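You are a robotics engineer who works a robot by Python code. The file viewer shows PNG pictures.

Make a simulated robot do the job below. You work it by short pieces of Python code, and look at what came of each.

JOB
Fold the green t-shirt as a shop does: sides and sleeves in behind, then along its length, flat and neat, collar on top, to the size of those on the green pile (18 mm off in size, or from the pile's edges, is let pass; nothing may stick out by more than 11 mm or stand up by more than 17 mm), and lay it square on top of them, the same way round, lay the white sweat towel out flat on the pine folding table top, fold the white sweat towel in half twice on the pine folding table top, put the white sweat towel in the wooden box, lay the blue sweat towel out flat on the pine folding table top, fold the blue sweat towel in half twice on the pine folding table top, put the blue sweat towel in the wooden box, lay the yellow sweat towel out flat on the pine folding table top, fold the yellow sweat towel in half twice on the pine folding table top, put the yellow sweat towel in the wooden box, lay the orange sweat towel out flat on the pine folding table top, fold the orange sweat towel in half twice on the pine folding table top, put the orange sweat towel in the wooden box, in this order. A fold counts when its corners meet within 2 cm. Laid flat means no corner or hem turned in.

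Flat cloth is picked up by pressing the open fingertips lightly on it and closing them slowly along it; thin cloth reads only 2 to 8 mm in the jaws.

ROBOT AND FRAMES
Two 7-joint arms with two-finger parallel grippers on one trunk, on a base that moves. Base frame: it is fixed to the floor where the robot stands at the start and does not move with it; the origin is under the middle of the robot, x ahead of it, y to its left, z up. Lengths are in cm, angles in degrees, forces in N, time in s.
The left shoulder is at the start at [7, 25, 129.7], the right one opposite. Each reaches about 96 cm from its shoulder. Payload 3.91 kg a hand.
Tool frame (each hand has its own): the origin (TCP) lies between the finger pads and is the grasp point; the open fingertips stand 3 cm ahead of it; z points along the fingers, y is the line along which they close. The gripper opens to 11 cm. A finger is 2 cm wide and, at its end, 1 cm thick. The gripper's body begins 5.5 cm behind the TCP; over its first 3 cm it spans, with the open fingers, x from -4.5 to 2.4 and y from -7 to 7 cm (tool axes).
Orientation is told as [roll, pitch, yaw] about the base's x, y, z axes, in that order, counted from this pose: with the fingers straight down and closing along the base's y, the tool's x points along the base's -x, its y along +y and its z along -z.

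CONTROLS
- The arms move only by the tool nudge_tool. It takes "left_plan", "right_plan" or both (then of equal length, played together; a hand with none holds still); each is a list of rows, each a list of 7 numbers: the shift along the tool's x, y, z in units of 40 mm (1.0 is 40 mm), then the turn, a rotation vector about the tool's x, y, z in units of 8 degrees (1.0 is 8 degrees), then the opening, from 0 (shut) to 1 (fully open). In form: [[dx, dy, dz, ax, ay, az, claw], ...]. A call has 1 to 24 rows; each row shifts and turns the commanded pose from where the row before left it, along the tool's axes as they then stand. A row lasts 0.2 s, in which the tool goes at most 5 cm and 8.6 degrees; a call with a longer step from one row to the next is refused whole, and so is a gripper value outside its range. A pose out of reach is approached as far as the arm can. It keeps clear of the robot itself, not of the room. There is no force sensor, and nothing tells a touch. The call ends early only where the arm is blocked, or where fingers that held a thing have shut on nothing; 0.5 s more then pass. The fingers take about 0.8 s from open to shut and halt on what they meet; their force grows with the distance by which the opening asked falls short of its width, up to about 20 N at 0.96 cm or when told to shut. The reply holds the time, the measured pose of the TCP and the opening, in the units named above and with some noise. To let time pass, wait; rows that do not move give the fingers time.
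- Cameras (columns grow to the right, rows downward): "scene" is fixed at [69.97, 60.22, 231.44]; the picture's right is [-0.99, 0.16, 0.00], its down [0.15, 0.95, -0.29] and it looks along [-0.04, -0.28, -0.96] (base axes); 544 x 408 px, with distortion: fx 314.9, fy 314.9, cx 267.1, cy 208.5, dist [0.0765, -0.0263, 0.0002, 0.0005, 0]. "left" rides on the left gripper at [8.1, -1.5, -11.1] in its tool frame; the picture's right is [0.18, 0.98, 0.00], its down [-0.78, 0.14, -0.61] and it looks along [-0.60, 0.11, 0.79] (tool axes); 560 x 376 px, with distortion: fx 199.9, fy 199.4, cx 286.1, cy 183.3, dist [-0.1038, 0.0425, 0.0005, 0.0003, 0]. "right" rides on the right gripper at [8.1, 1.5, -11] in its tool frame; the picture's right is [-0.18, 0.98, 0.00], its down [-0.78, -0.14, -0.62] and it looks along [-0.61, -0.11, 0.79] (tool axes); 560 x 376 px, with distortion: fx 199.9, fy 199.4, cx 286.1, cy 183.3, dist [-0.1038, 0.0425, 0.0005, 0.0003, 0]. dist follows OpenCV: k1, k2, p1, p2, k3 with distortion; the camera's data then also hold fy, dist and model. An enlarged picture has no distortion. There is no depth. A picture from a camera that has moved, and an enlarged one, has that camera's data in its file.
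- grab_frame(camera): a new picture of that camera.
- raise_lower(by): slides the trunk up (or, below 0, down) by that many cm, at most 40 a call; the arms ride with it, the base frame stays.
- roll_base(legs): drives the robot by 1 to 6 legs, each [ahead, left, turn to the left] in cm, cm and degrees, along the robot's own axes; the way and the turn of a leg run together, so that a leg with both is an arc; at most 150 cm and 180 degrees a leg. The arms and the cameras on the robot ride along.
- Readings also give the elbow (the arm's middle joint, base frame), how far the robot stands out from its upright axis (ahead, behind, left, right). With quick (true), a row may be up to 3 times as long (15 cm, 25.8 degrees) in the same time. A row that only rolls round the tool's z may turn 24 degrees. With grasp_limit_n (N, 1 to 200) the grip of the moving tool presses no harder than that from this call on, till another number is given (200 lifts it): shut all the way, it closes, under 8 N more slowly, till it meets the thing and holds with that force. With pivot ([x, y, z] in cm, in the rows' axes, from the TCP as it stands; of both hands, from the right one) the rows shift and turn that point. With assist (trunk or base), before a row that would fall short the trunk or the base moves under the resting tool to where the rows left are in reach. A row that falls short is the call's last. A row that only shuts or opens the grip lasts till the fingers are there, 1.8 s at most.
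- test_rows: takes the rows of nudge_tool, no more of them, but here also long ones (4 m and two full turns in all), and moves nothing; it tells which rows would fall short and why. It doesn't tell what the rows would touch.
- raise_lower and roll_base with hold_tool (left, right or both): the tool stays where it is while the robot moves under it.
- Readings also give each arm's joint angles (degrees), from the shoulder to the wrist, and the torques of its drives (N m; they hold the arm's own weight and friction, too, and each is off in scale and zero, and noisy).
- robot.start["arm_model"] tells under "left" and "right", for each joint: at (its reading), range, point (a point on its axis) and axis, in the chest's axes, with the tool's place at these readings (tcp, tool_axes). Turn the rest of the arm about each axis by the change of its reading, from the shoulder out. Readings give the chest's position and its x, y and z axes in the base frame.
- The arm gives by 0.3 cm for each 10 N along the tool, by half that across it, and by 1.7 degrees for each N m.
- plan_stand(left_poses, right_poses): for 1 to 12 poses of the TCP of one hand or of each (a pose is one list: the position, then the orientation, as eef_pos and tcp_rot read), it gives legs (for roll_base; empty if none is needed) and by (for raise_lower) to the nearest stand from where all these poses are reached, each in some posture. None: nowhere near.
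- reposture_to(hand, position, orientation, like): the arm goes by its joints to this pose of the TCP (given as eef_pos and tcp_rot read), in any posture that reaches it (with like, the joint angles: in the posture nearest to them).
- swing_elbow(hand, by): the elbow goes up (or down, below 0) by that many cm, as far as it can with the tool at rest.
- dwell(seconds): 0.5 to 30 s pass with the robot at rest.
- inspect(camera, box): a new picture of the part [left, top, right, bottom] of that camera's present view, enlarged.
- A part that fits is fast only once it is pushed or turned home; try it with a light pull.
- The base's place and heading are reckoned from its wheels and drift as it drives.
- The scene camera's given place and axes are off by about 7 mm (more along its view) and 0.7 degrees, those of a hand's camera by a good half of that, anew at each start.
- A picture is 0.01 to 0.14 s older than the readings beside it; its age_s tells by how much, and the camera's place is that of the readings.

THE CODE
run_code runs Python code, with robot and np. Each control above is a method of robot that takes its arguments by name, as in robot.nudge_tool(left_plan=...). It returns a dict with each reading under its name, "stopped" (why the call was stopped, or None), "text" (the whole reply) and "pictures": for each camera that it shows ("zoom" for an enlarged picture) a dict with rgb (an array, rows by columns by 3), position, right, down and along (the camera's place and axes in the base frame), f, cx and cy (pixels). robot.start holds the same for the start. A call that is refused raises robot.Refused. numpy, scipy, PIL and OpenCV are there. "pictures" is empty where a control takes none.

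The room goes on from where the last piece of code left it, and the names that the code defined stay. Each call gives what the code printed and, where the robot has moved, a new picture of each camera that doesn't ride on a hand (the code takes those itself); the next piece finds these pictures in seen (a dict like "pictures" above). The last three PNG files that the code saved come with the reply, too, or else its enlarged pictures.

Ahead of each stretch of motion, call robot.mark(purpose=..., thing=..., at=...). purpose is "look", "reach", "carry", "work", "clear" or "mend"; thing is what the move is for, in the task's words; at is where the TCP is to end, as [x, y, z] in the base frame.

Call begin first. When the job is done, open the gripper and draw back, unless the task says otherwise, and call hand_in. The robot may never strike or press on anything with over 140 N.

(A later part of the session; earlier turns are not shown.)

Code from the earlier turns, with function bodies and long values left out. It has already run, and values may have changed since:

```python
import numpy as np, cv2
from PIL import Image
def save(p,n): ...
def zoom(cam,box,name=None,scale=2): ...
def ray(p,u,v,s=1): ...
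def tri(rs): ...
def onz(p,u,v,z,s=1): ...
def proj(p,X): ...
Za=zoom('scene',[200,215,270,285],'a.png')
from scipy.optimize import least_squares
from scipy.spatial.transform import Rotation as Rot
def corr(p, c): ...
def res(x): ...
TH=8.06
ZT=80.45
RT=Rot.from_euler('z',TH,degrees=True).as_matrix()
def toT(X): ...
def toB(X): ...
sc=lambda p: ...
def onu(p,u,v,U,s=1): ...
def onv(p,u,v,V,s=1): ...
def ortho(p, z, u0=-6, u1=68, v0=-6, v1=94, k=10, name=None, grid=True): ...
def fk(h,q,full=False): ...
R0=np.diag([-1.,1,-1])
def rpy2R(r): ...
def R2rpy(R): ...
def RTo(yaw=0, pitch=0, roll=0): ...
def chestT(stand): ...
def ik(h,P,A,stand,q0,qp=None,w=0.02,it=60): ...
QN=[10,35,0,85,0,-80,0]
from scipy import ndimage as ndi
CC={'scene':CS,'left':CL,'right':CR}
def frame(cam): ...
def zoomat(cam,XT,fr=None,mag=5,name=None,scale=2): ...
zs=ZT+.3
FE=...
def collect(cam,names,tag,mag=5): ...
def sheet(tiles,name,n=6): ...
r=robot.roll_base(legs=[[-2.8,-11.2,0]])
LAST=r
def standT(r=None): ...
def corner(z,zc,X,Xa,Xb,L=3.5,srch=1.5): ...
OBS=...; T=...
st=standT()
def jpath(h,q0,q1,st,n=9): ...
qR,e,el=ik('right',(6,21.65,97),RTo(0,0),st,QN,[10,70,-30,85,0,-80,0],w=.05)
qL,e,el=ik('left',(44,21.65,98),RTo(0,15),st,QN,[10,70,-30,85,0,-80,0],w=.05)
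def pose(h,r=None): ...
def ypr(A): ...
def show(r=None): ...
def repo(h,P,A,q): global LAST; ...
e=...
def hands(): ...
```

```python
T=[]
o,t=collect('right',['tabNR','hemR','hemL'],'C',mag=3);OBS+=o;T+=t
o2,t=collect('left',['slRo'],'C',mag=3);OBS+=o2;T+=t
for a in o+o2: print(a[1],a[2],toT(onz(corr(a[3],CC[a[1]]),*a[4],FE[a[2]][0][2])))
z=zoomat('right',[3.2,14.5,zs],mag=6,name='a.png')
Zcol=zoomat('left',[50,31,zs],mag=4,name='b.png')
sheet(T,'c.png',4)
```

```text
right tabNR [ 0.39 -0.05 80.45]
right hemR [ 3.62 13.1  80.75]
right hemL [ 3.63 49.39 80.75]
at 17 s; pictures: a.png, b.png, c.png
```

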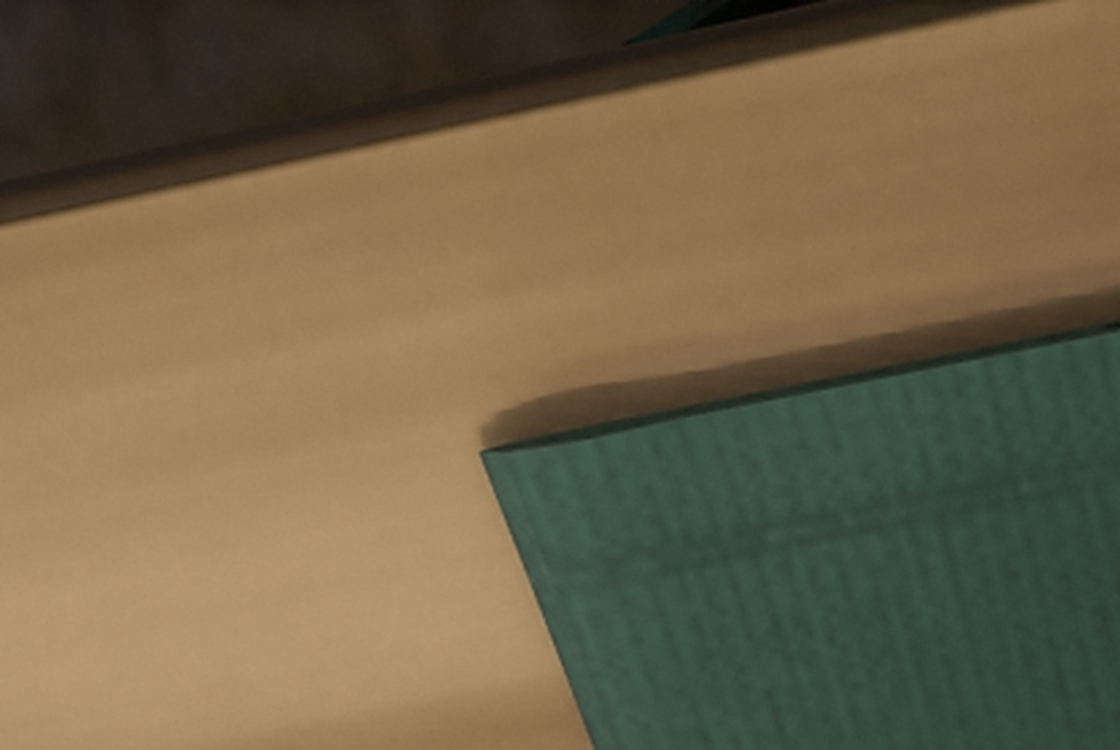

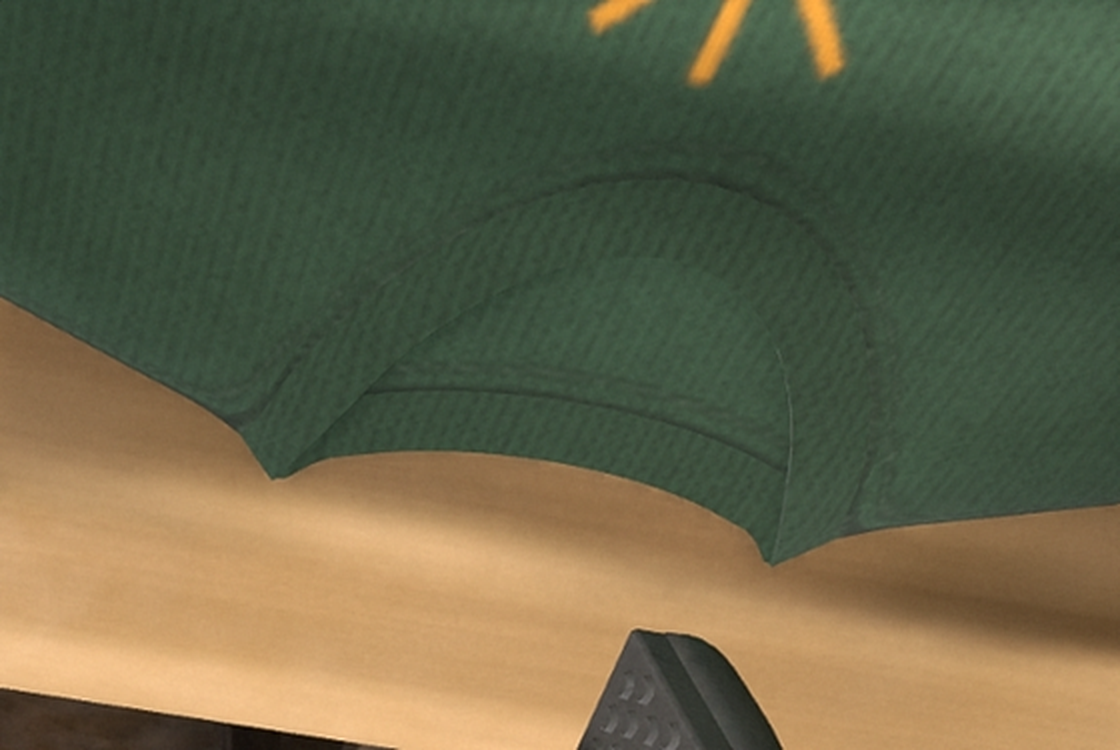

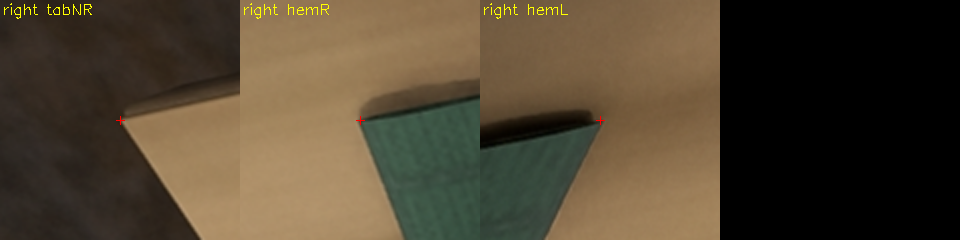

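```python
def tipsheet(name,half=5.5,mag=6):
    T=[];Zs={}
    for h in('left','right'):
        P,A=pose(h);fr=frame(h)
        for sg in(-1,1):
            X=[P+A@np.array([x,sg*y,3]) for x,y in[(1,half),(-1,half),(1,half+1)]]
            z=zoomat(h,X[0],fr,mag);Zs[h,sg]=z;im=z['rgb'].copy();im=(255*(im/255.)**.7).astype(np.uint8)
            for q in proj(corr(z,CC[h]),toB(np.array(X))): cv2.drawMarker(im,(int(round(q[0])),int(round(q[1]))),(255,0,0),cv2.MARKER_CROSS,7,1)
            T.append(im)
    sheet(T,name,2);return Zs
Zs=tipsheet('a.png')
```

```text
at 17 s; pictures: a.png
```

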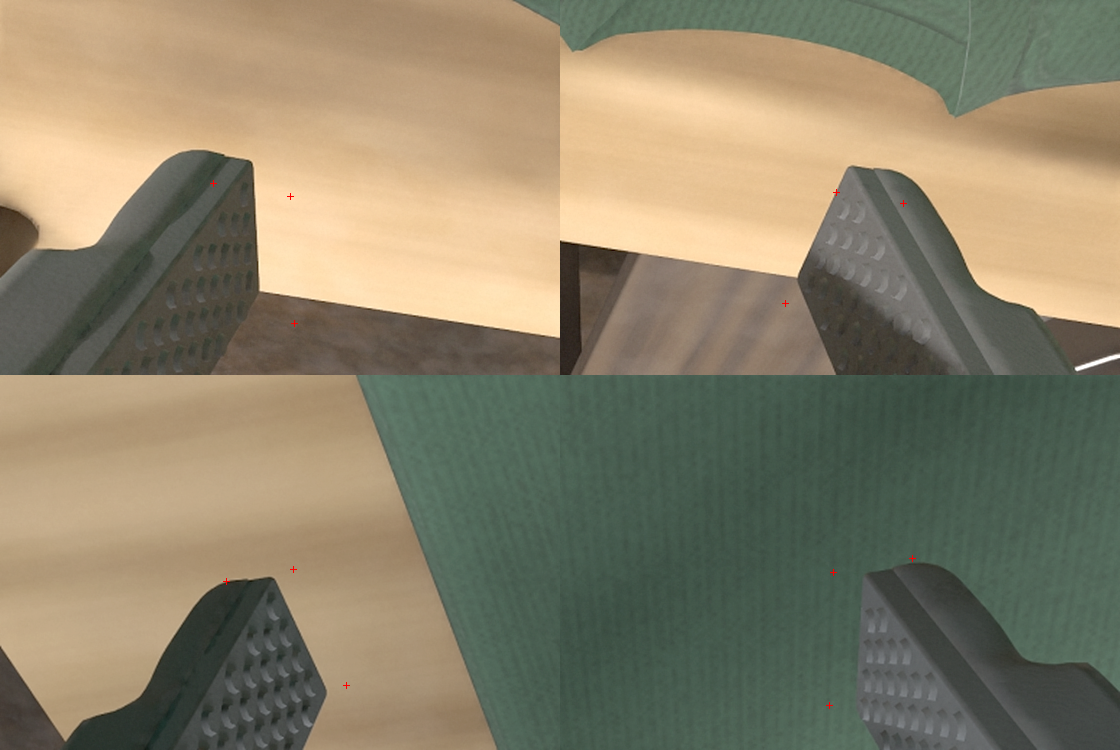

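```python
h2=lambda q:(np.array(q,float)+.5)/2-.5
OBS2=list(OBS)+[('B','scene','colR',Za,h2((275,330))),('B','scene','colL',Za,h2((351,603))),('C','left','colR',Zcol,h2((276,480))),('C','left','colL',Zcol,h2((772,566)))]
TIP=[('left',-1,1,(253,161)),('left',-1,-1,(260,291)),('left',1,1,(850-560,166)),('left',1,-1,(797-560,276)),
     ('right',-1,1,(274,577-375)),('right',-1,-1,(326,693-375)),('right',1,1,(864-560,574-375)),('right',1,-1,(860-560,703-375))]
PC={h:pose(h) for h in('left','right')}
ks=list(FE)+['colR','colL'];X0=np.array([FE[k][0][:2] for k in FE]+[[53.08,25.6],[52.9,37.3]])
ci={'scene':0,'left':1,'right':2};di={('B','left'):0,('B','right'):1,('C','left'):2,('C','right'):3}
def res(x):
    C=x[:18].reshape(3,6);zt,hg,tz,tw=x[18:22];D=x[22:46].reshape(4,6);P=x[46:].reshape(-1,2);r=[]
    for tag,cam,k,z,c in OBS2:
        cc=C[ci[cam]]+(D[di[tag,cam]] if cam!='scene' else 0)
        X=np.r_[P[ks.index(k)],zt+(0 if k.startswith('tab') else .3)]
        r+=list((proj(corr(z,cc),toB(X))[0]-c)/(z['f']*.0012))
    for h,sg,sx,c in TIP:
        Pp,A=PC[h];z=Zs[h,sg];r+=list((proj(corr(z,C[ci[h]]),toB(Pp+A@np.array([sx*tw,sg*hg,tz])))[0]-c)/4)
    r+=list(C[0]/[.4,.4,.8,.4,.4,.4])+list(C[1]/[.25,.25,.25,.3,.3,.3])+list(C[2]/[.25,.25,.25,.3,.3,.3])+list((D/[.2,.2,.2,.15,.15,.15]).ravel())+[(tz-3)/.1,(hg-5.5)/.4,(tw-1)/.1]
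    return np.array(r)
s=least_squares(res,np.r_[np.zeros(18),80.45,5.5,3,1,np.zeros(24),X0.ravel()])
cov=np.linalg.inv(s.jac.T@s.jac)
print(s.x[:18].reshape(3,6),s.x[18:22],np.sqrt(cov[18,18]),s.cost,'\n',s.x[22:46].reshape(4,6))
for k,p in zip(ks,s.x[46:].reshape(-1,2)):print(k,p)
FIT=s.x.copy()
```

```text
[[-0.01  0.05 -0.24 -0.06  0.35  0.72]
 [ 0.12  0.17 -0.04  0.26  0.14 -0.39]
 [-0.06  0.16  0.07 -0.45  0.36  0.13]] [80.57  5.86  3.03  0.99] 0.2983920855253492 13.45216215371786 
 [[ 0.07 -0.06 -0.02  0.08  0.07 -0.13]
 [ 0.02  0.07  0.11 -0.12  0.06  0.03]
 [-0.23 -0.11 -0.01  0.03 -0.07 -0.02]
 [ 0.16  0.04 -0.13  0.01  0.07 -0.02]]
tabNR [0.39 0.21]
tabNL [ 0.09 89.71]
hemR [ 3.56 13.3 ]
hemL [ 3.43 49.62]
slRo [41.47  3.35]
slRi [31.41  9.61]
slLo [41.36 59.85]
slLi [31.3 53.5]
colR [53.49 26.18]
colL [53.42 37.59]
at 17 s; pictures: none, as the robot has not moved
```

```python
from scipy.spatial.transform import Slerp
from scipy.interpolate import PchipInterpolator
CC={'scene':FIT[0:6].copy(),'left':FIT[6:12].copy(),'right':FIT[12:18].copy()};ZT=80.57
CMD={'left':[np.array([44,21.65,98.]),RTo(0,15),11.],'right':[np.array([6,21.65,97.]),RTo(0,0),11.]}
def tipof(P,A): return P+3*A[:,2]
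def state(h):
    P,A,o=CMD[h];t=tipof(P,A);return np.r_[t[0],t[1],t[2]-ZT,ypr(A),o]
def topose(w):
    A=RTo(*w[3:6]);return np.array([w[0],w[1],w[2]+ZT])-3*A[:,2],A,w[6]
def samples(W,speed=18,rs=32,ease=True,n=None,lin=False):
    # W: {hand:[waypoints]}, waypoint = [u,v,height of fingertips over table,yaw,pitch,roll,opening cm]
    Wf={}
    for h,w in W.items():
        s0=state(h);w=np.array(w,float);s0[3]+=360*np.round((w[0][3]-s0[3])/360);Wf[h]=np.vstack([s0,w])
    seg=np.max([np.maximum(np.linalg.norm(np.diff(w[:,:3],axis=0),axis=1)/speed,np.linalg.norm(np.diff(w[:,3:6],axis=0),axis=1)/rs) for w in Wf.values()],0)+1e-3
    tt=np.r_[0,np.cumsum(seg)];Tt=tt[-1]
    ta=min(.5,Tt) if ease else 0
    N=n or max(1,int(np.ceil((Tt+ta)/.2)))
    x=np.arange(1,N+1)/N*(Tt+ta)
    if ease: s=np.where(x<ta,x*x/(2*ta),np.where(x>Tt,Tt-(Tt+ta-x)**2/(2*ta),x-ta/2))
    else: s=x
    s=np.clip(s,0,Tt)
    if lin: return {h:np.stack([np.interp(s,tt,w[:,i]) for i in range(7)],1) for h,w in Wf.items()}
    return {h:PchipInterpolator(tt,w)(s) for h,w in Wf.items()}
def mkrows(h,S,start=None):
    P,A,o=start or CMD[h];rows=[];ps=[]
    for w in S:
        P2,A2,o2=topose(w)
        rows.append([float(x) for x in np.r_[A.T@(P2-P)/4,np.degrees(Rot.from_matrix(A.T@A2).as_rotvec())/8,np.clip(o2/11,0,1)]]);P,A=P2,A2;ps.append([P2,A2,o2])
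    return rows,ps
def test(S):
    N=len(next(iter(S.values())));idx=np.unique(np.round(np.linspace(0,N-1,min(N,24))).astype(int))
    for h in S:
        r=np.array(mkrows(h,S[h])[0]);print(h,N,'rows, max step',(np.linalg.norm(r[:,:3],axis=1).max()*4).round(1),(np.linalg.norm(r[:,3:6],axis=1).max()*8).round(1))
    return robot.test_rows(**{h+'_plan':mkrows(h,S[h][idx])[0] for h in S})['text']
def play(S,quiet=False,**kw):
    global LAST
    N=len(next(iter(S.values())));k=int(np.ceil(N/24));cuts=np.round(np.linspace(0,N,k+1)).astype(int)
    for a,b in zip(cuts[:-1],cuts[1:]):
        R={h:mkrows(h,S[h][a:b]) for h in S}
        LAST=robot.nudge_tool(**{h+'_plan':R[h][0] for h in S},**kw)
        for h in S: CMD[h]=R[h][1][-1]
        bad=LAST['stopped'] or any(np.linalg.norm(pose(h)[0]-CMD[h][0])>1.0 for h in S)
        if bad:
            print('!!',LAST['text'][:700])
            for h in S: CMD[h]=[*pose(h),CMD[h][2]]
            st_();return False
    if not quiet: st_()
    return True
def st_():
    r=LAST;print('t',r['t'],'chest z',r['chest position'][2])
    for h in('left','right'):
        P,A=pose(h);t=tipof(P,A)-[0,0,ZT];print(' ',h,'tip',t,'err',P-CMD[h][0],ypr(A).round(1),'open',r[h+'_opening'],'q',np.round(r[h+'_joint angles']).astype(int),'el',toT(r[h+'_elbow']).round().astype(int),'tq',np.round(r[h+'_joint torques'],1))
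def go(left=None,right=None,quiet=False,kw={},**k):
    W={h:w for h,w in(('left',left),('right',right)) if w is not None}
    return play(samples(W,**k),quiet,**kw)
def mark(purpose,thing,w): robot.mark(purpose=purpose,thing=thing,at=[round(float(x),1) for x in toB(topose(np.array(list(w)+[0]*(7-len(w)),float))[0])])
S=samples({'left':[[49.4,21.75,5,0,6,0,4.5],[49.4,21.75,1.1,0,6,0,4.5]],'right':[[4.85,21.46,5,0,0,0,4.5],[4.85,21.46,1.1,0,0,0,4.5]]},speed=12)
print(test(S))
mark('reach','green t-shirt',S['left'][-1]);play(S);hands()
```

```text
left 9 rows, max step 2.4 2.6
right 9 rows, max step 2.0 0.0
every row is in reach
t 19.1 chest z 129.66
  left tip [49.36 21.77  1.05] err [-0.05  0.02 -0.05] [0.  6.1 0. ] open 4.44 q [ 57   4 -57  44  43 -79  32] el [ 15  40 109] tq [23.  -2.3  6.1  8.3 -0.2  0.3  0. ]
  right tip [ 4.83 21.4   1.11] err [-0.02 -0.06  0.01] [ 0. -0.  0.] open 4.44 q [ 52   8 -99 109  50 -90 105] el [ 12 -15 105] tq [15.2 -4.9  8.3  5.7  0.2  0.1 -0. ]
at 19 s; pictures: scene, left.png, right.png
```

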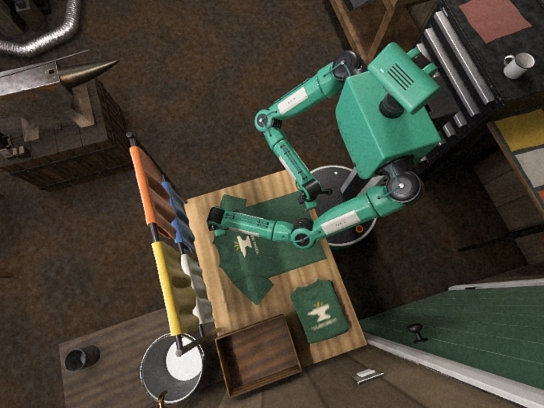

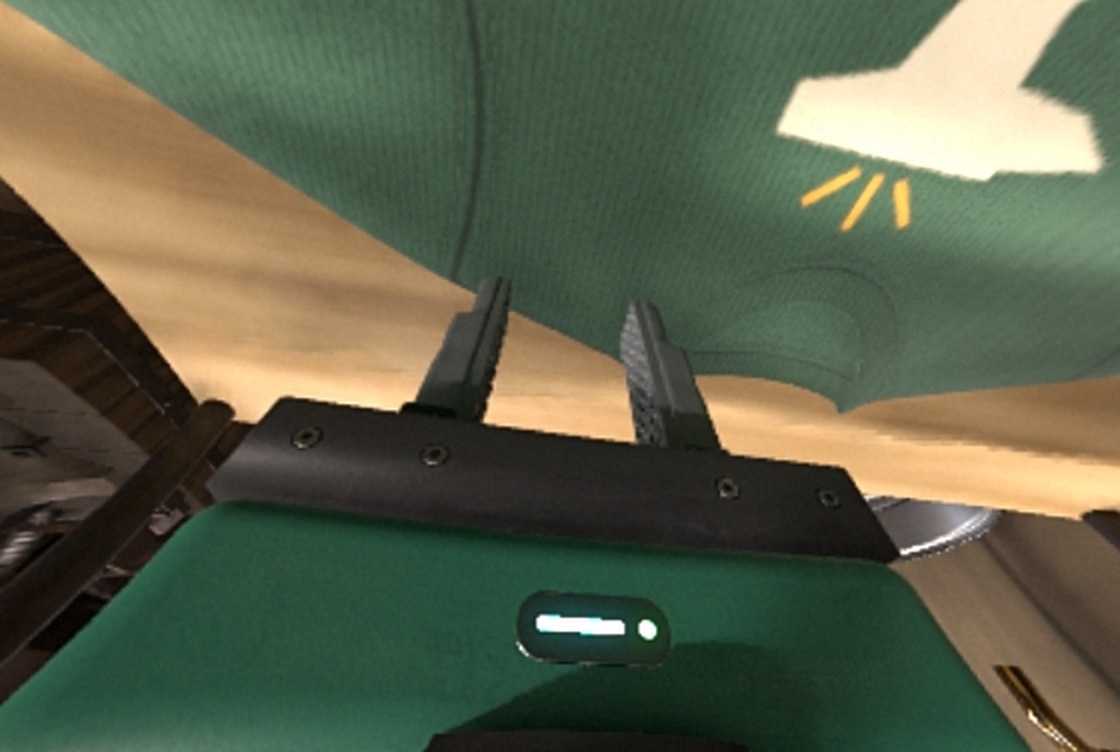

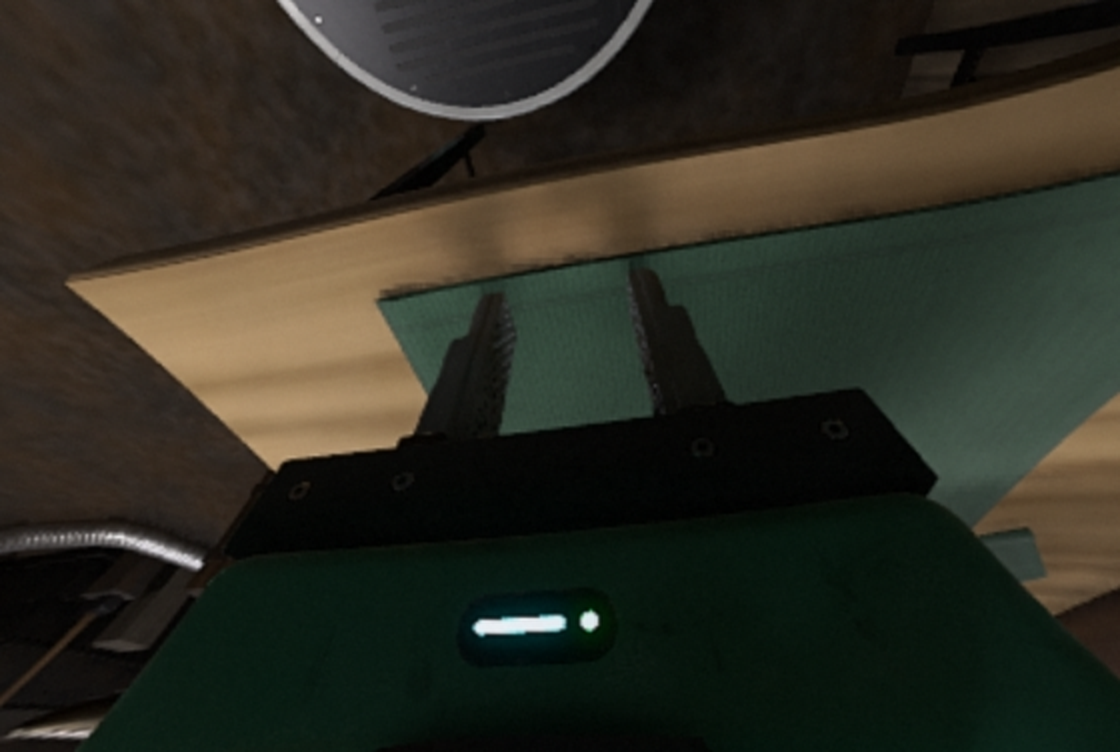

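```python
def cf(cam): return corr(frame(cam),CC[cam])
def foot(h,zc=.4,R=9,k=30,w=None):
    w=state(h) if w is None else np.array(w,float);P,A,o=topose(w)
    z=zoomat(h,[w[0],w[1],ZT+zc],mag=1.8)
    im=ortho(corr(z,CC[h]),ZT+zc,w[0]-R,w[0]+R,w[1]-R,w[1]+R,k,grid=False)
    im=(255*(im/255.)**.7).astype(np.uint8)
    for sg in(-1,1):
        pts=np.array([P+A@np.array([x,sg*(o/2+y),3]) for x,y in[(1,0),(-1,0),(-1,1),(1,1)]])
        cv2.polylines(im,[np.int32(np.stack([(w[1]+R-pts[:,1])*k,(w[0]+R-pts[:,0])*k],1))],True,(255,0,0),1)
    for a in range(int(w[0]-R)+1,int(w[0]+R)+1):
        y=int((w[0]+R-a)*k);cv2.line(im,(0,y),(5,y),(255,255,0));cv2.putText(im,str(a),(7,y+4),0,.35,(255,255,0),1)
    for b in range(int(w[1]-R)+1,int(w[1]+R)+1):
        x=int((w[1]+R-b)*k);cv2.line(im,(x,0),(x,5),(255,255,0));cv2.putText(im,str(b),(x-6,16),0,.35,(255,255,0),1)
    return im
def feet(name='a.png',**k): sheet([foot('left',**k),foot('right',**k)],name,2)
feet()
def tips(name='b.png',mag=3,g=.7,off=(0,0,0)):
    T=[]
    for h in('left','right'):
        P,A=pose(h);z=zoomat(h,P+A@(np.array([0,0,3.])+off),mag=mag);im=z['rgb']/255.;im=(255*np.clip(im/np.percentile(im,99.5),0,1)**g).astype(np.uint8)
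        T.append(cv2.resize(im,None,fx=1.4,fy=1.4,interpolation=cv2.INTER_CUBIC))
    sheet(T,name,2)
tips()
```

```text
at 19 s; pictures: a.png, b.png
```

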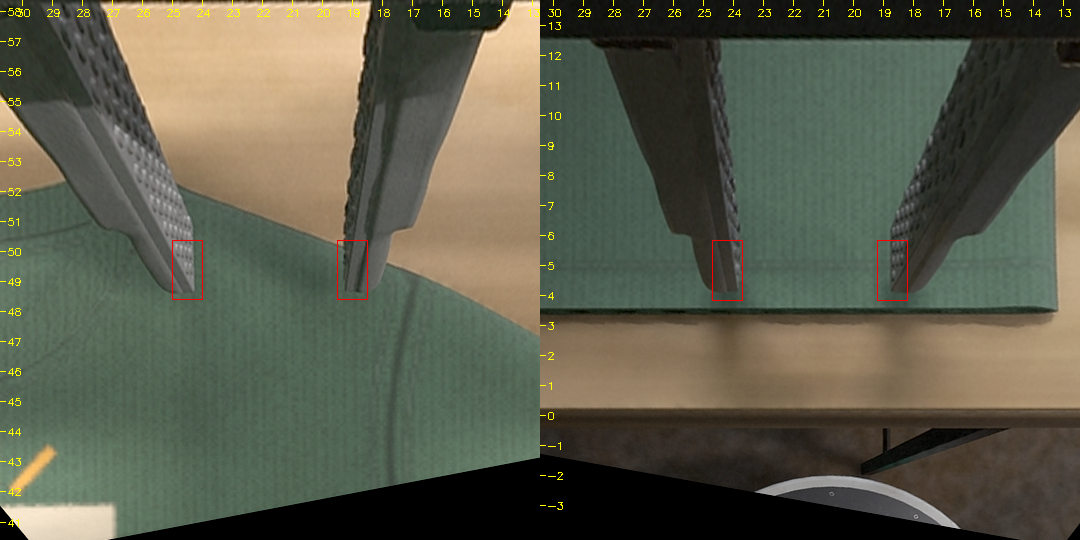

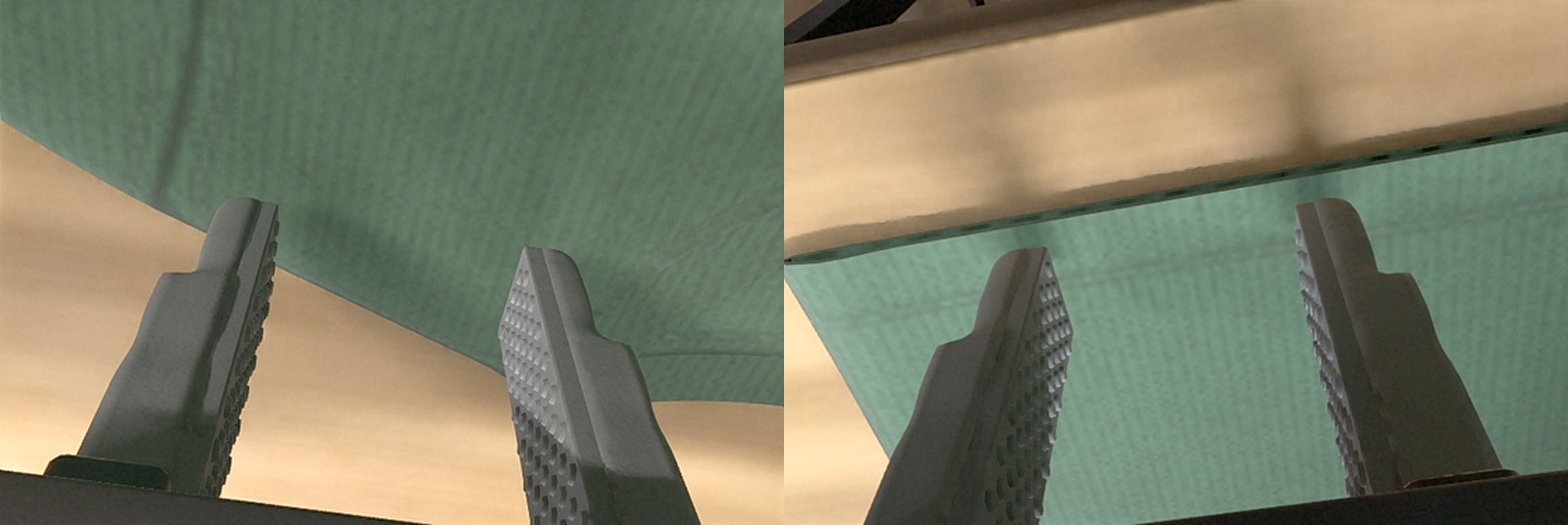

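```python
z=zoomat('left',[52,31,ZT+.3],mag=2)
_=ortho(corr(z,CC['left']),ZT+.3,44,58,14,42,35,name='a.png')
def force(h,r,r0):
    q=r[h+'_joint angles'];p,a,pts,ax=fk(h,q,True)
    Jz=np.cross(ax,p+3*a[:,2]-pts)[:,2]/100
    d=np.array(r[h+'_joint torques'])-np.array(r0[h+'_joint torques'])
    return -(Jz@d)/(Jz@Jz)
r0=LAST
go(left=[[49.3,22.0,.3,0,6,0,4.5]],right=[[4.85,21.4,.3,0,0,0,4.5]],speed=3)
print([force(h,LAST,r0) for h in('left','right')])
```

```text
t 20.2 chest z 129.66
  left tip [49.29 21.96  0.27] err [-0.01 -0.04 -0.03] [0.  6.1 0. ] open 4.44 q [ 56   4 -57  44  43 -78  32] el [ 15  40 108] tq [21.9 -1.5  5.9  8.4 -0.2  0.1  0.1]
  right tip [ 4.84 21.31  0.32] err [-0.01 -0.1   0.02] [ 0.  -0.   0.1] open 4.44 q [  52    8 -100  108   49  -89  104] el [ 12 -15 105] tq [15.3 -3.7  8.   5.9  0.1  0.   0. ]
[np.float64(1.3991209226064636), np.float64(0.937932603814996)]
at 20 s; pictures: scene, a.png
```

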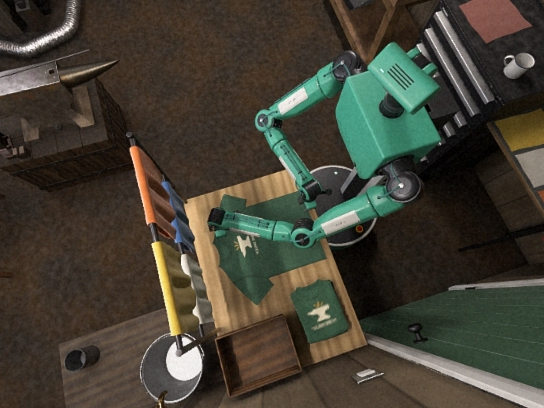

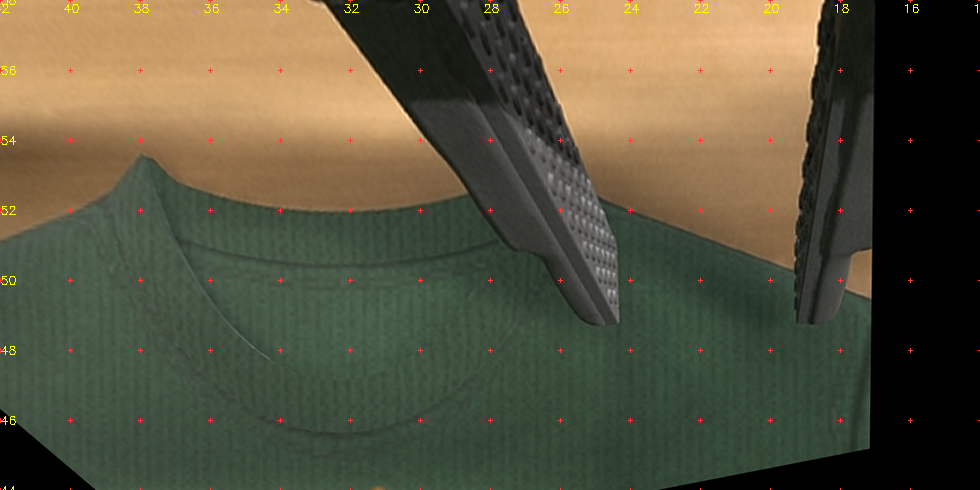

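```python
go(left=[[49.3,22.1,0,0,6,0,4.5]],right=[[4.85,21.45,0,0,0,0,4.5]],speed=3,n=2)
print([force(h,LAST,r0) for h in('left','right')]);tips()
```

```text
t 21.1 chest z 129.66
  left tip [49.28 22.08  0.01] err [-0.03 -0.02  0.01] [0.  6.1 0. ] open 4.44 q [ 56   4 -57  43  43 -78  32] el [ 14  40 108] tq [22.4 -1.8  5.6  7.9 -0.2  0.2  0. ]
  right tip [ 4.82 21.42  0.02] err [-0.03 -0.03  0.02] [ 0.  -0.   0.1] open 4.44 q [  52    8 -100  108   49  -89  104] el [ 12 -15 105] tq [15.8 -4.6  8.2  6.1  0.1  0.1  0. ]
[np.float64(1.075447277310094), np.float64(-0.6444250451702622)]
at 21 s; pictures: scene, b.png
```

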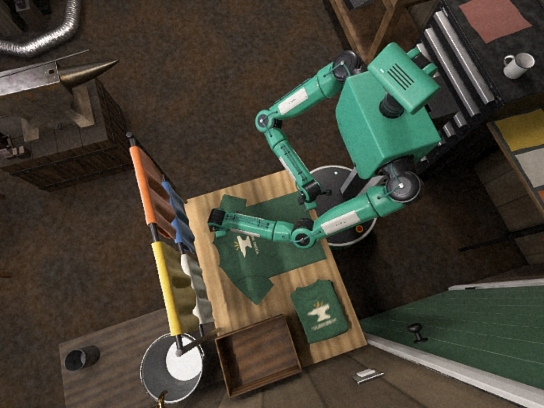

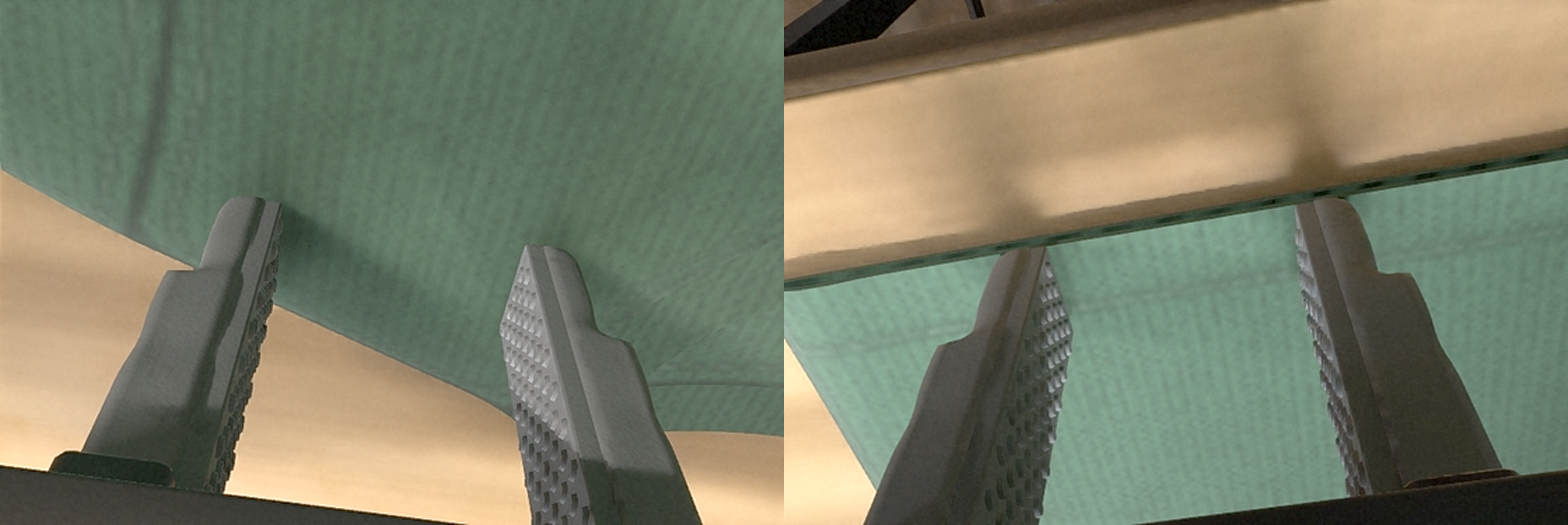

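```python
go(left=[[49.3,22.1,-.3,0,6,0,4.5]],right=[[5.0,21.45,-.3,0,0,0,4.5]],speed=3,n=2)
print([force(h,LAST,r0) for h in('left','right')]);tips()
```

```text
t 21.9 chest z 129.68
  left tip [49.29 22.07 -0.24] err [-0.02 -0.03  0.06] [0.  6.1 0. ] open 4.44 q [ 56   4 -57  43  43 -78  32] el [ 15  40 108] tq [21.7 -1.6  5.4  7.4 -0.2  0.1  0.1]
  right tip [ 4.95 21.36 -0.26] err [-0.05 -0.09  0.04] [ 0.  -0.   0.1] open 4.44 q [  52    8 -100  108   49  -89  104] el [ 12 -15 105] tq [15.2 -3.1  8.4  5.6  0.1  0.1  0. ]
[np.float64(2.272221794160956), np.float64(1.5267520412542945)]
at 22 s; pictures: scene, b.png
```

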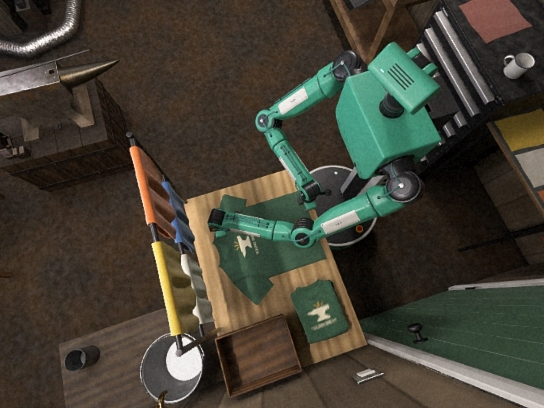

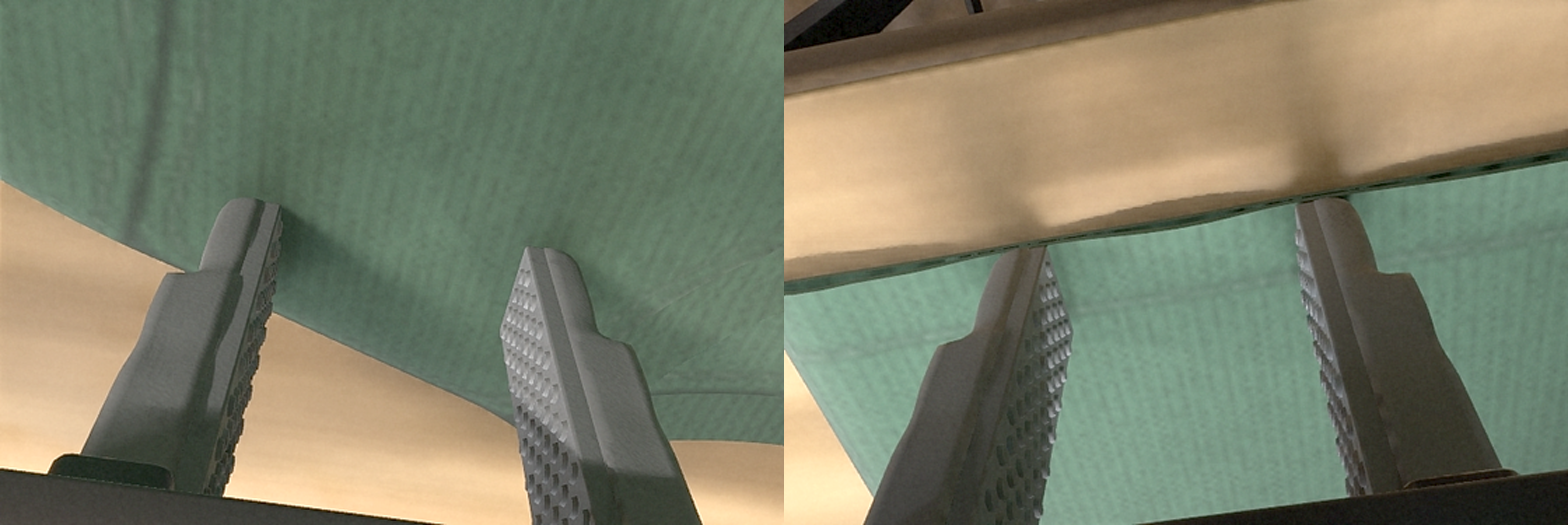

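```python
mark('work','green t-shirt',[49.3,22.1,-.45,0,6,0])
go(left=[[49.3,22.1,-.45,0,6,0,4.5]],right=[[5.0,21.45,-.45,0,0,0,4.5]],speed=3,n=1)
print([force(h,LAST,r0) for h in('left','right')])
def pinch(hs=('left','right'),n=9,to=0,**kw):
    S={}
    for h in hs:
        w=state(h);S[h]=np.array([np.r_[w[:6],o] for o in list(np.linspace(w[6],to,n+1)[1:])+[to]])
    return play(S,**kw)
pinch()
print([force(h,LAST,r0) for h in('left','right')]);tips();hands()
```

```text
t 22.3 chest z 129.7
  left tip [49.27 22.04 -0.27] err [-0.03 -0.06  0.18] [0.  6.1 0. ] open 4.44 q [ 56   4 -57  42  43 -78  32] el [ 15  40 108] tq [20.7 -2.3  5.   6.7 -0.1  0.3  0. ]
  right tip [ 5.01 21.38 -0.36] err [ 0.01 -0.07  0.09] [ 0. -0.  0.] open 4.44 q [  52    8 -100  107   49  -88  104] el [ 12 -15 105] tq [15.4 -4.5  7.9  5.1  0.1 -0.   0. ]
[np.float64(3.7929438930291446), np.float64(1.196281265349212)]
t 40.8 chest z 129.69
  left tip [49.29 22.07 -0.27] err [-0.01 -0.04  0.18] [-0.1  6.   0.1] open 0.42 q [ 56   4 -56  42  43 -78  31] el [ 15  40 108] tq [20.  -1.5  5.   6.6 -0.1 -0.1  0. ]
  right tip [ 5.02 21.38 -0.37] err [ 0.03 -0.06  0.08] [ 0.  -0.2 -0.1] open 0.55 q [  52    8 -100  107   49  -89  103] el [ 12 -15 105] tq [15.2 -4.3  8.   5.3  0.   0.   0.1]
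[np.float64(4.828203206141663), np.float64(1.3805434444093647)]
at 41 s; pictures: scene, b.png, left.png, right.png
```

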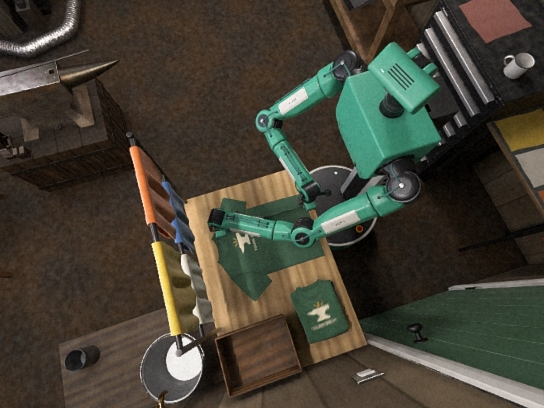

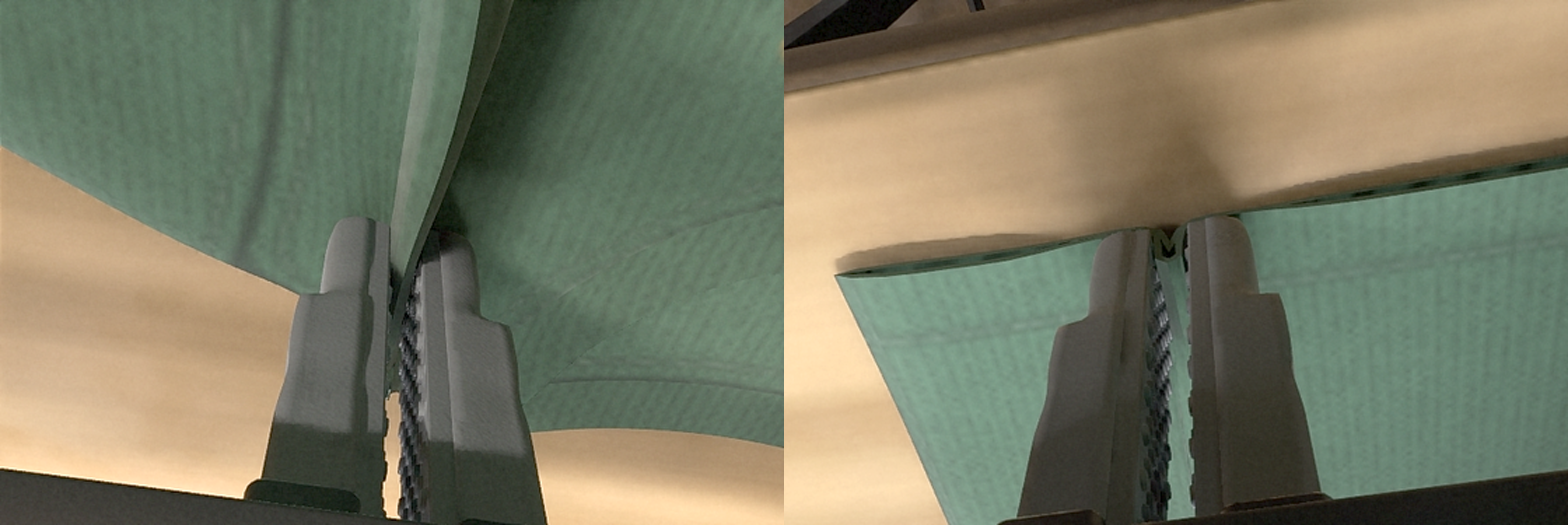

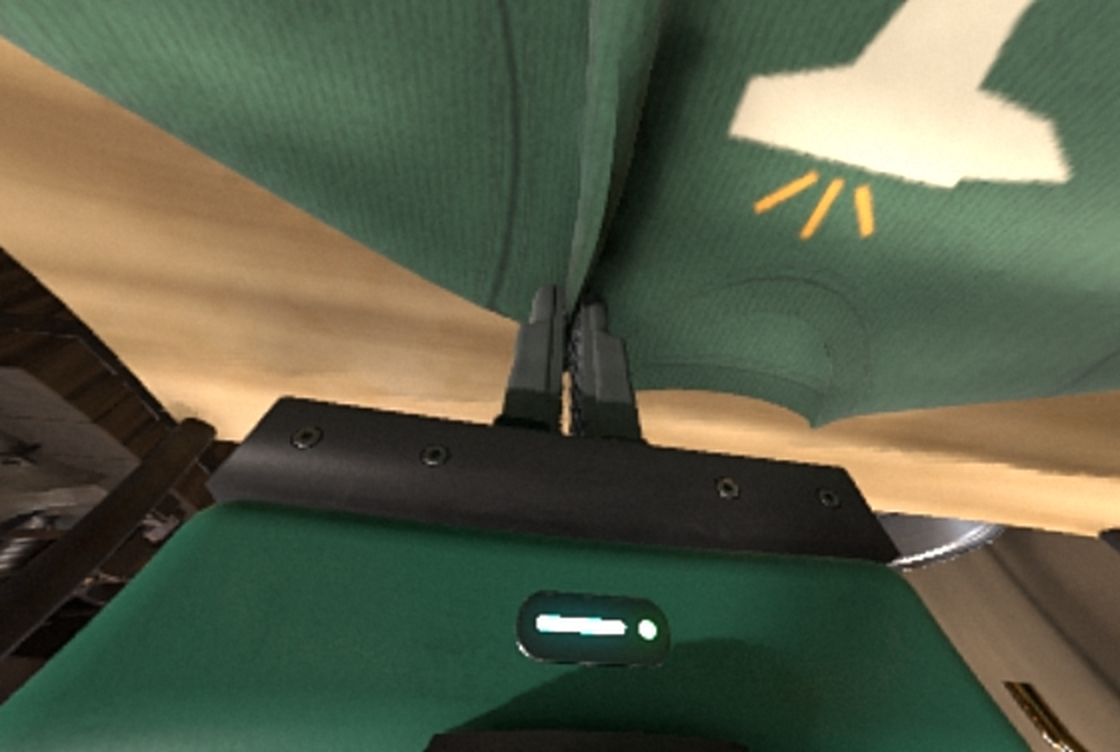

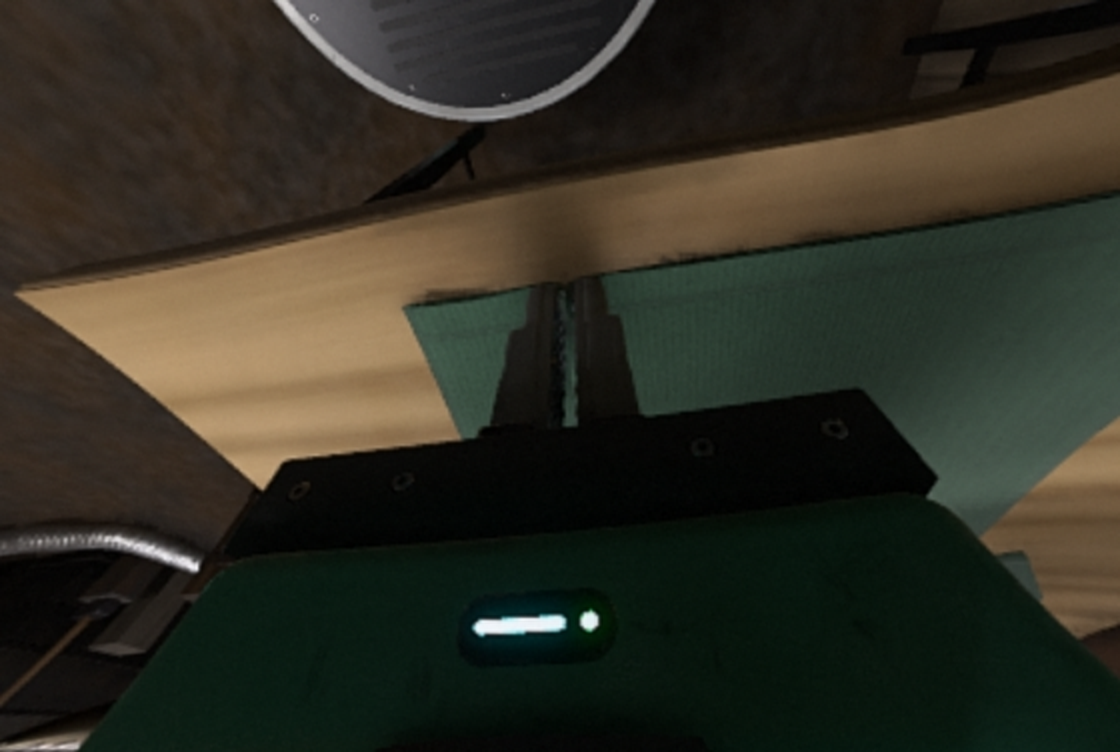

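```python
def bright(im,g=.7,p=99.5):
    im=im/255.;return (255*np.clip(im/np.percentile(im,p),0,1)**g).astype(np.uint8)
def avgzoom(cam,XT,mag,n=4):
    fr=frame(cam);zz=[zoomat(cam,XT,fr,mag) for i in range(n)];z=dict(zz[0]);z['rgb']=np.mean([a['rgb'] for a in zz],0).round().astype(np.uint8);return z
P,A=pose('right');z=avgzoom('right',tipof(P,A)+[-1,0,.8],6)
Image.fromarray(bright(z['rgb'][100:280,150:420],.55)).resize((1080,720),Image.BICUBIC).save('a.png')
def top(name='b.png',z=.1,box=(-4,64,-4,66),k=13,cam='scene',grid=True):
    fr=frame(cam);q=proj(corr(fr,CC[cam]),toB([[a,b,ZT+z] for a in box[:2] for b in box[2:]]));H,W=fr['rgb'].shape[:2]
    zz=zoom(cam,[int(max(0,q[:,0].min())),int(max(0,q[:,1].min())),int(min(W,q[:,0].max())),int(min(H,q[:,1].max()))])
    return ortho(corr(zz,CC[cam]),ZT+z,*box,k,name,grid)
_=top()
```

```text
at 41 s; pictures: a.png, b.png
```

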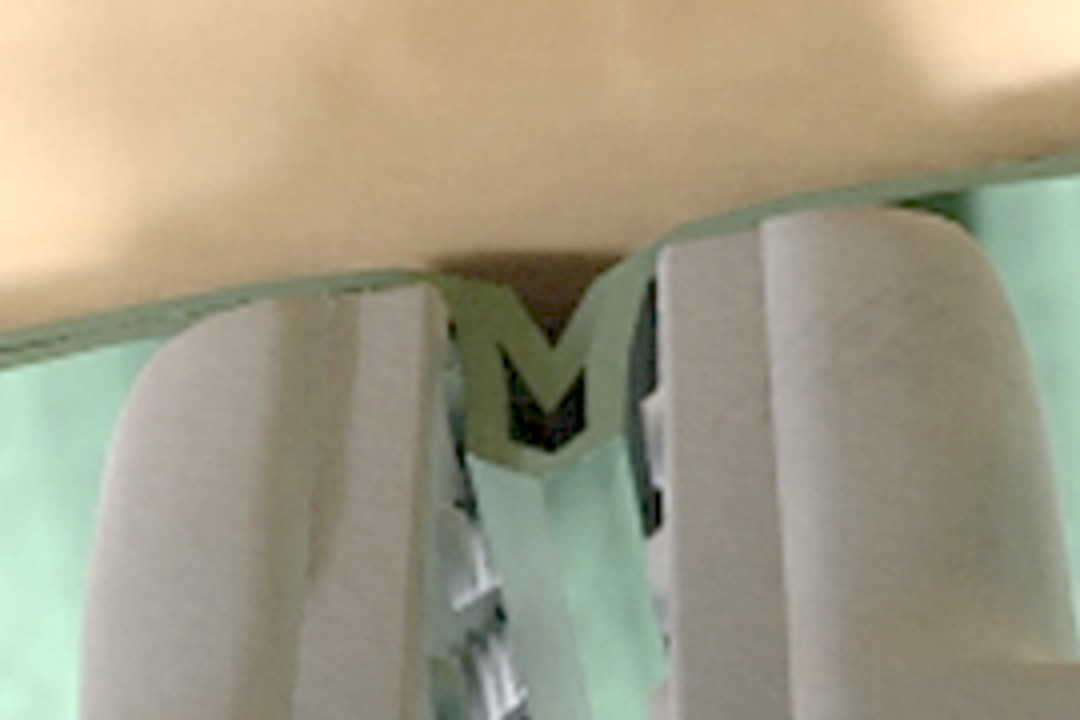

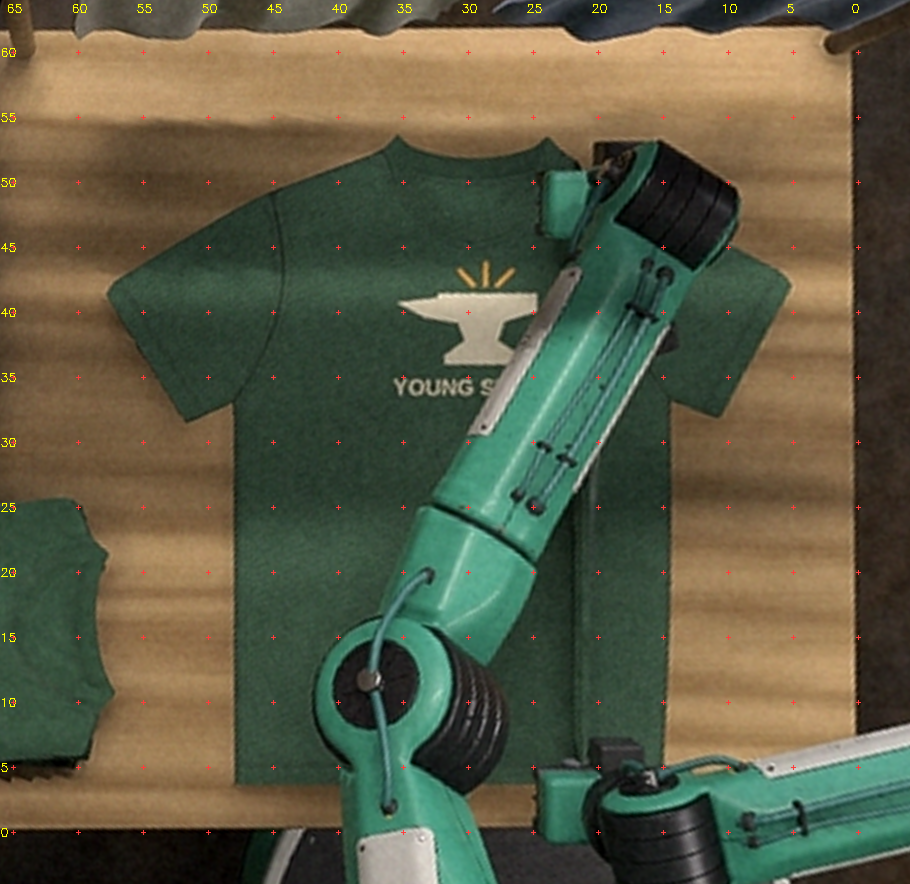

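```python
mark('work','green t-shirt',[49,24,9,0,6,0])
go(left=[[49.3,22.3,3,0,6,0,0],[49.3,24.1,9,0,6,0,0]],right=[[4.9,21.6,3,0,0,0,0],[4.9,23.4,9,0,0,0,0]],speed=10)
tips(mag=2);hands()
```

```text
t 43.2 chest z 129.65
  left tip [49.31 24.09  9.  ] err [ 0.01 -0.01 -0.  ] [-0.2  5.9  0.1] open 0.42 q [ 59  10 -55  56  46 -89  35] el [ 15  44 110] tq [22.8 -1.3  7.9  7.7 -0.2  0.3  0. ]
  right tip [ 4.93 23.35  9.03] err [ 0.03 -0.04  0.03] [ 0.  -0.1 -0.1] open 0.53 q [ 57   4 -94 113  58 -98 108] el [ 14 -12 108] tq [15.8 -4.4  8.5  5.   0.2  0.1 -0. ]
at 43 s; pictures: scene, b.png, left.png, right.png
```

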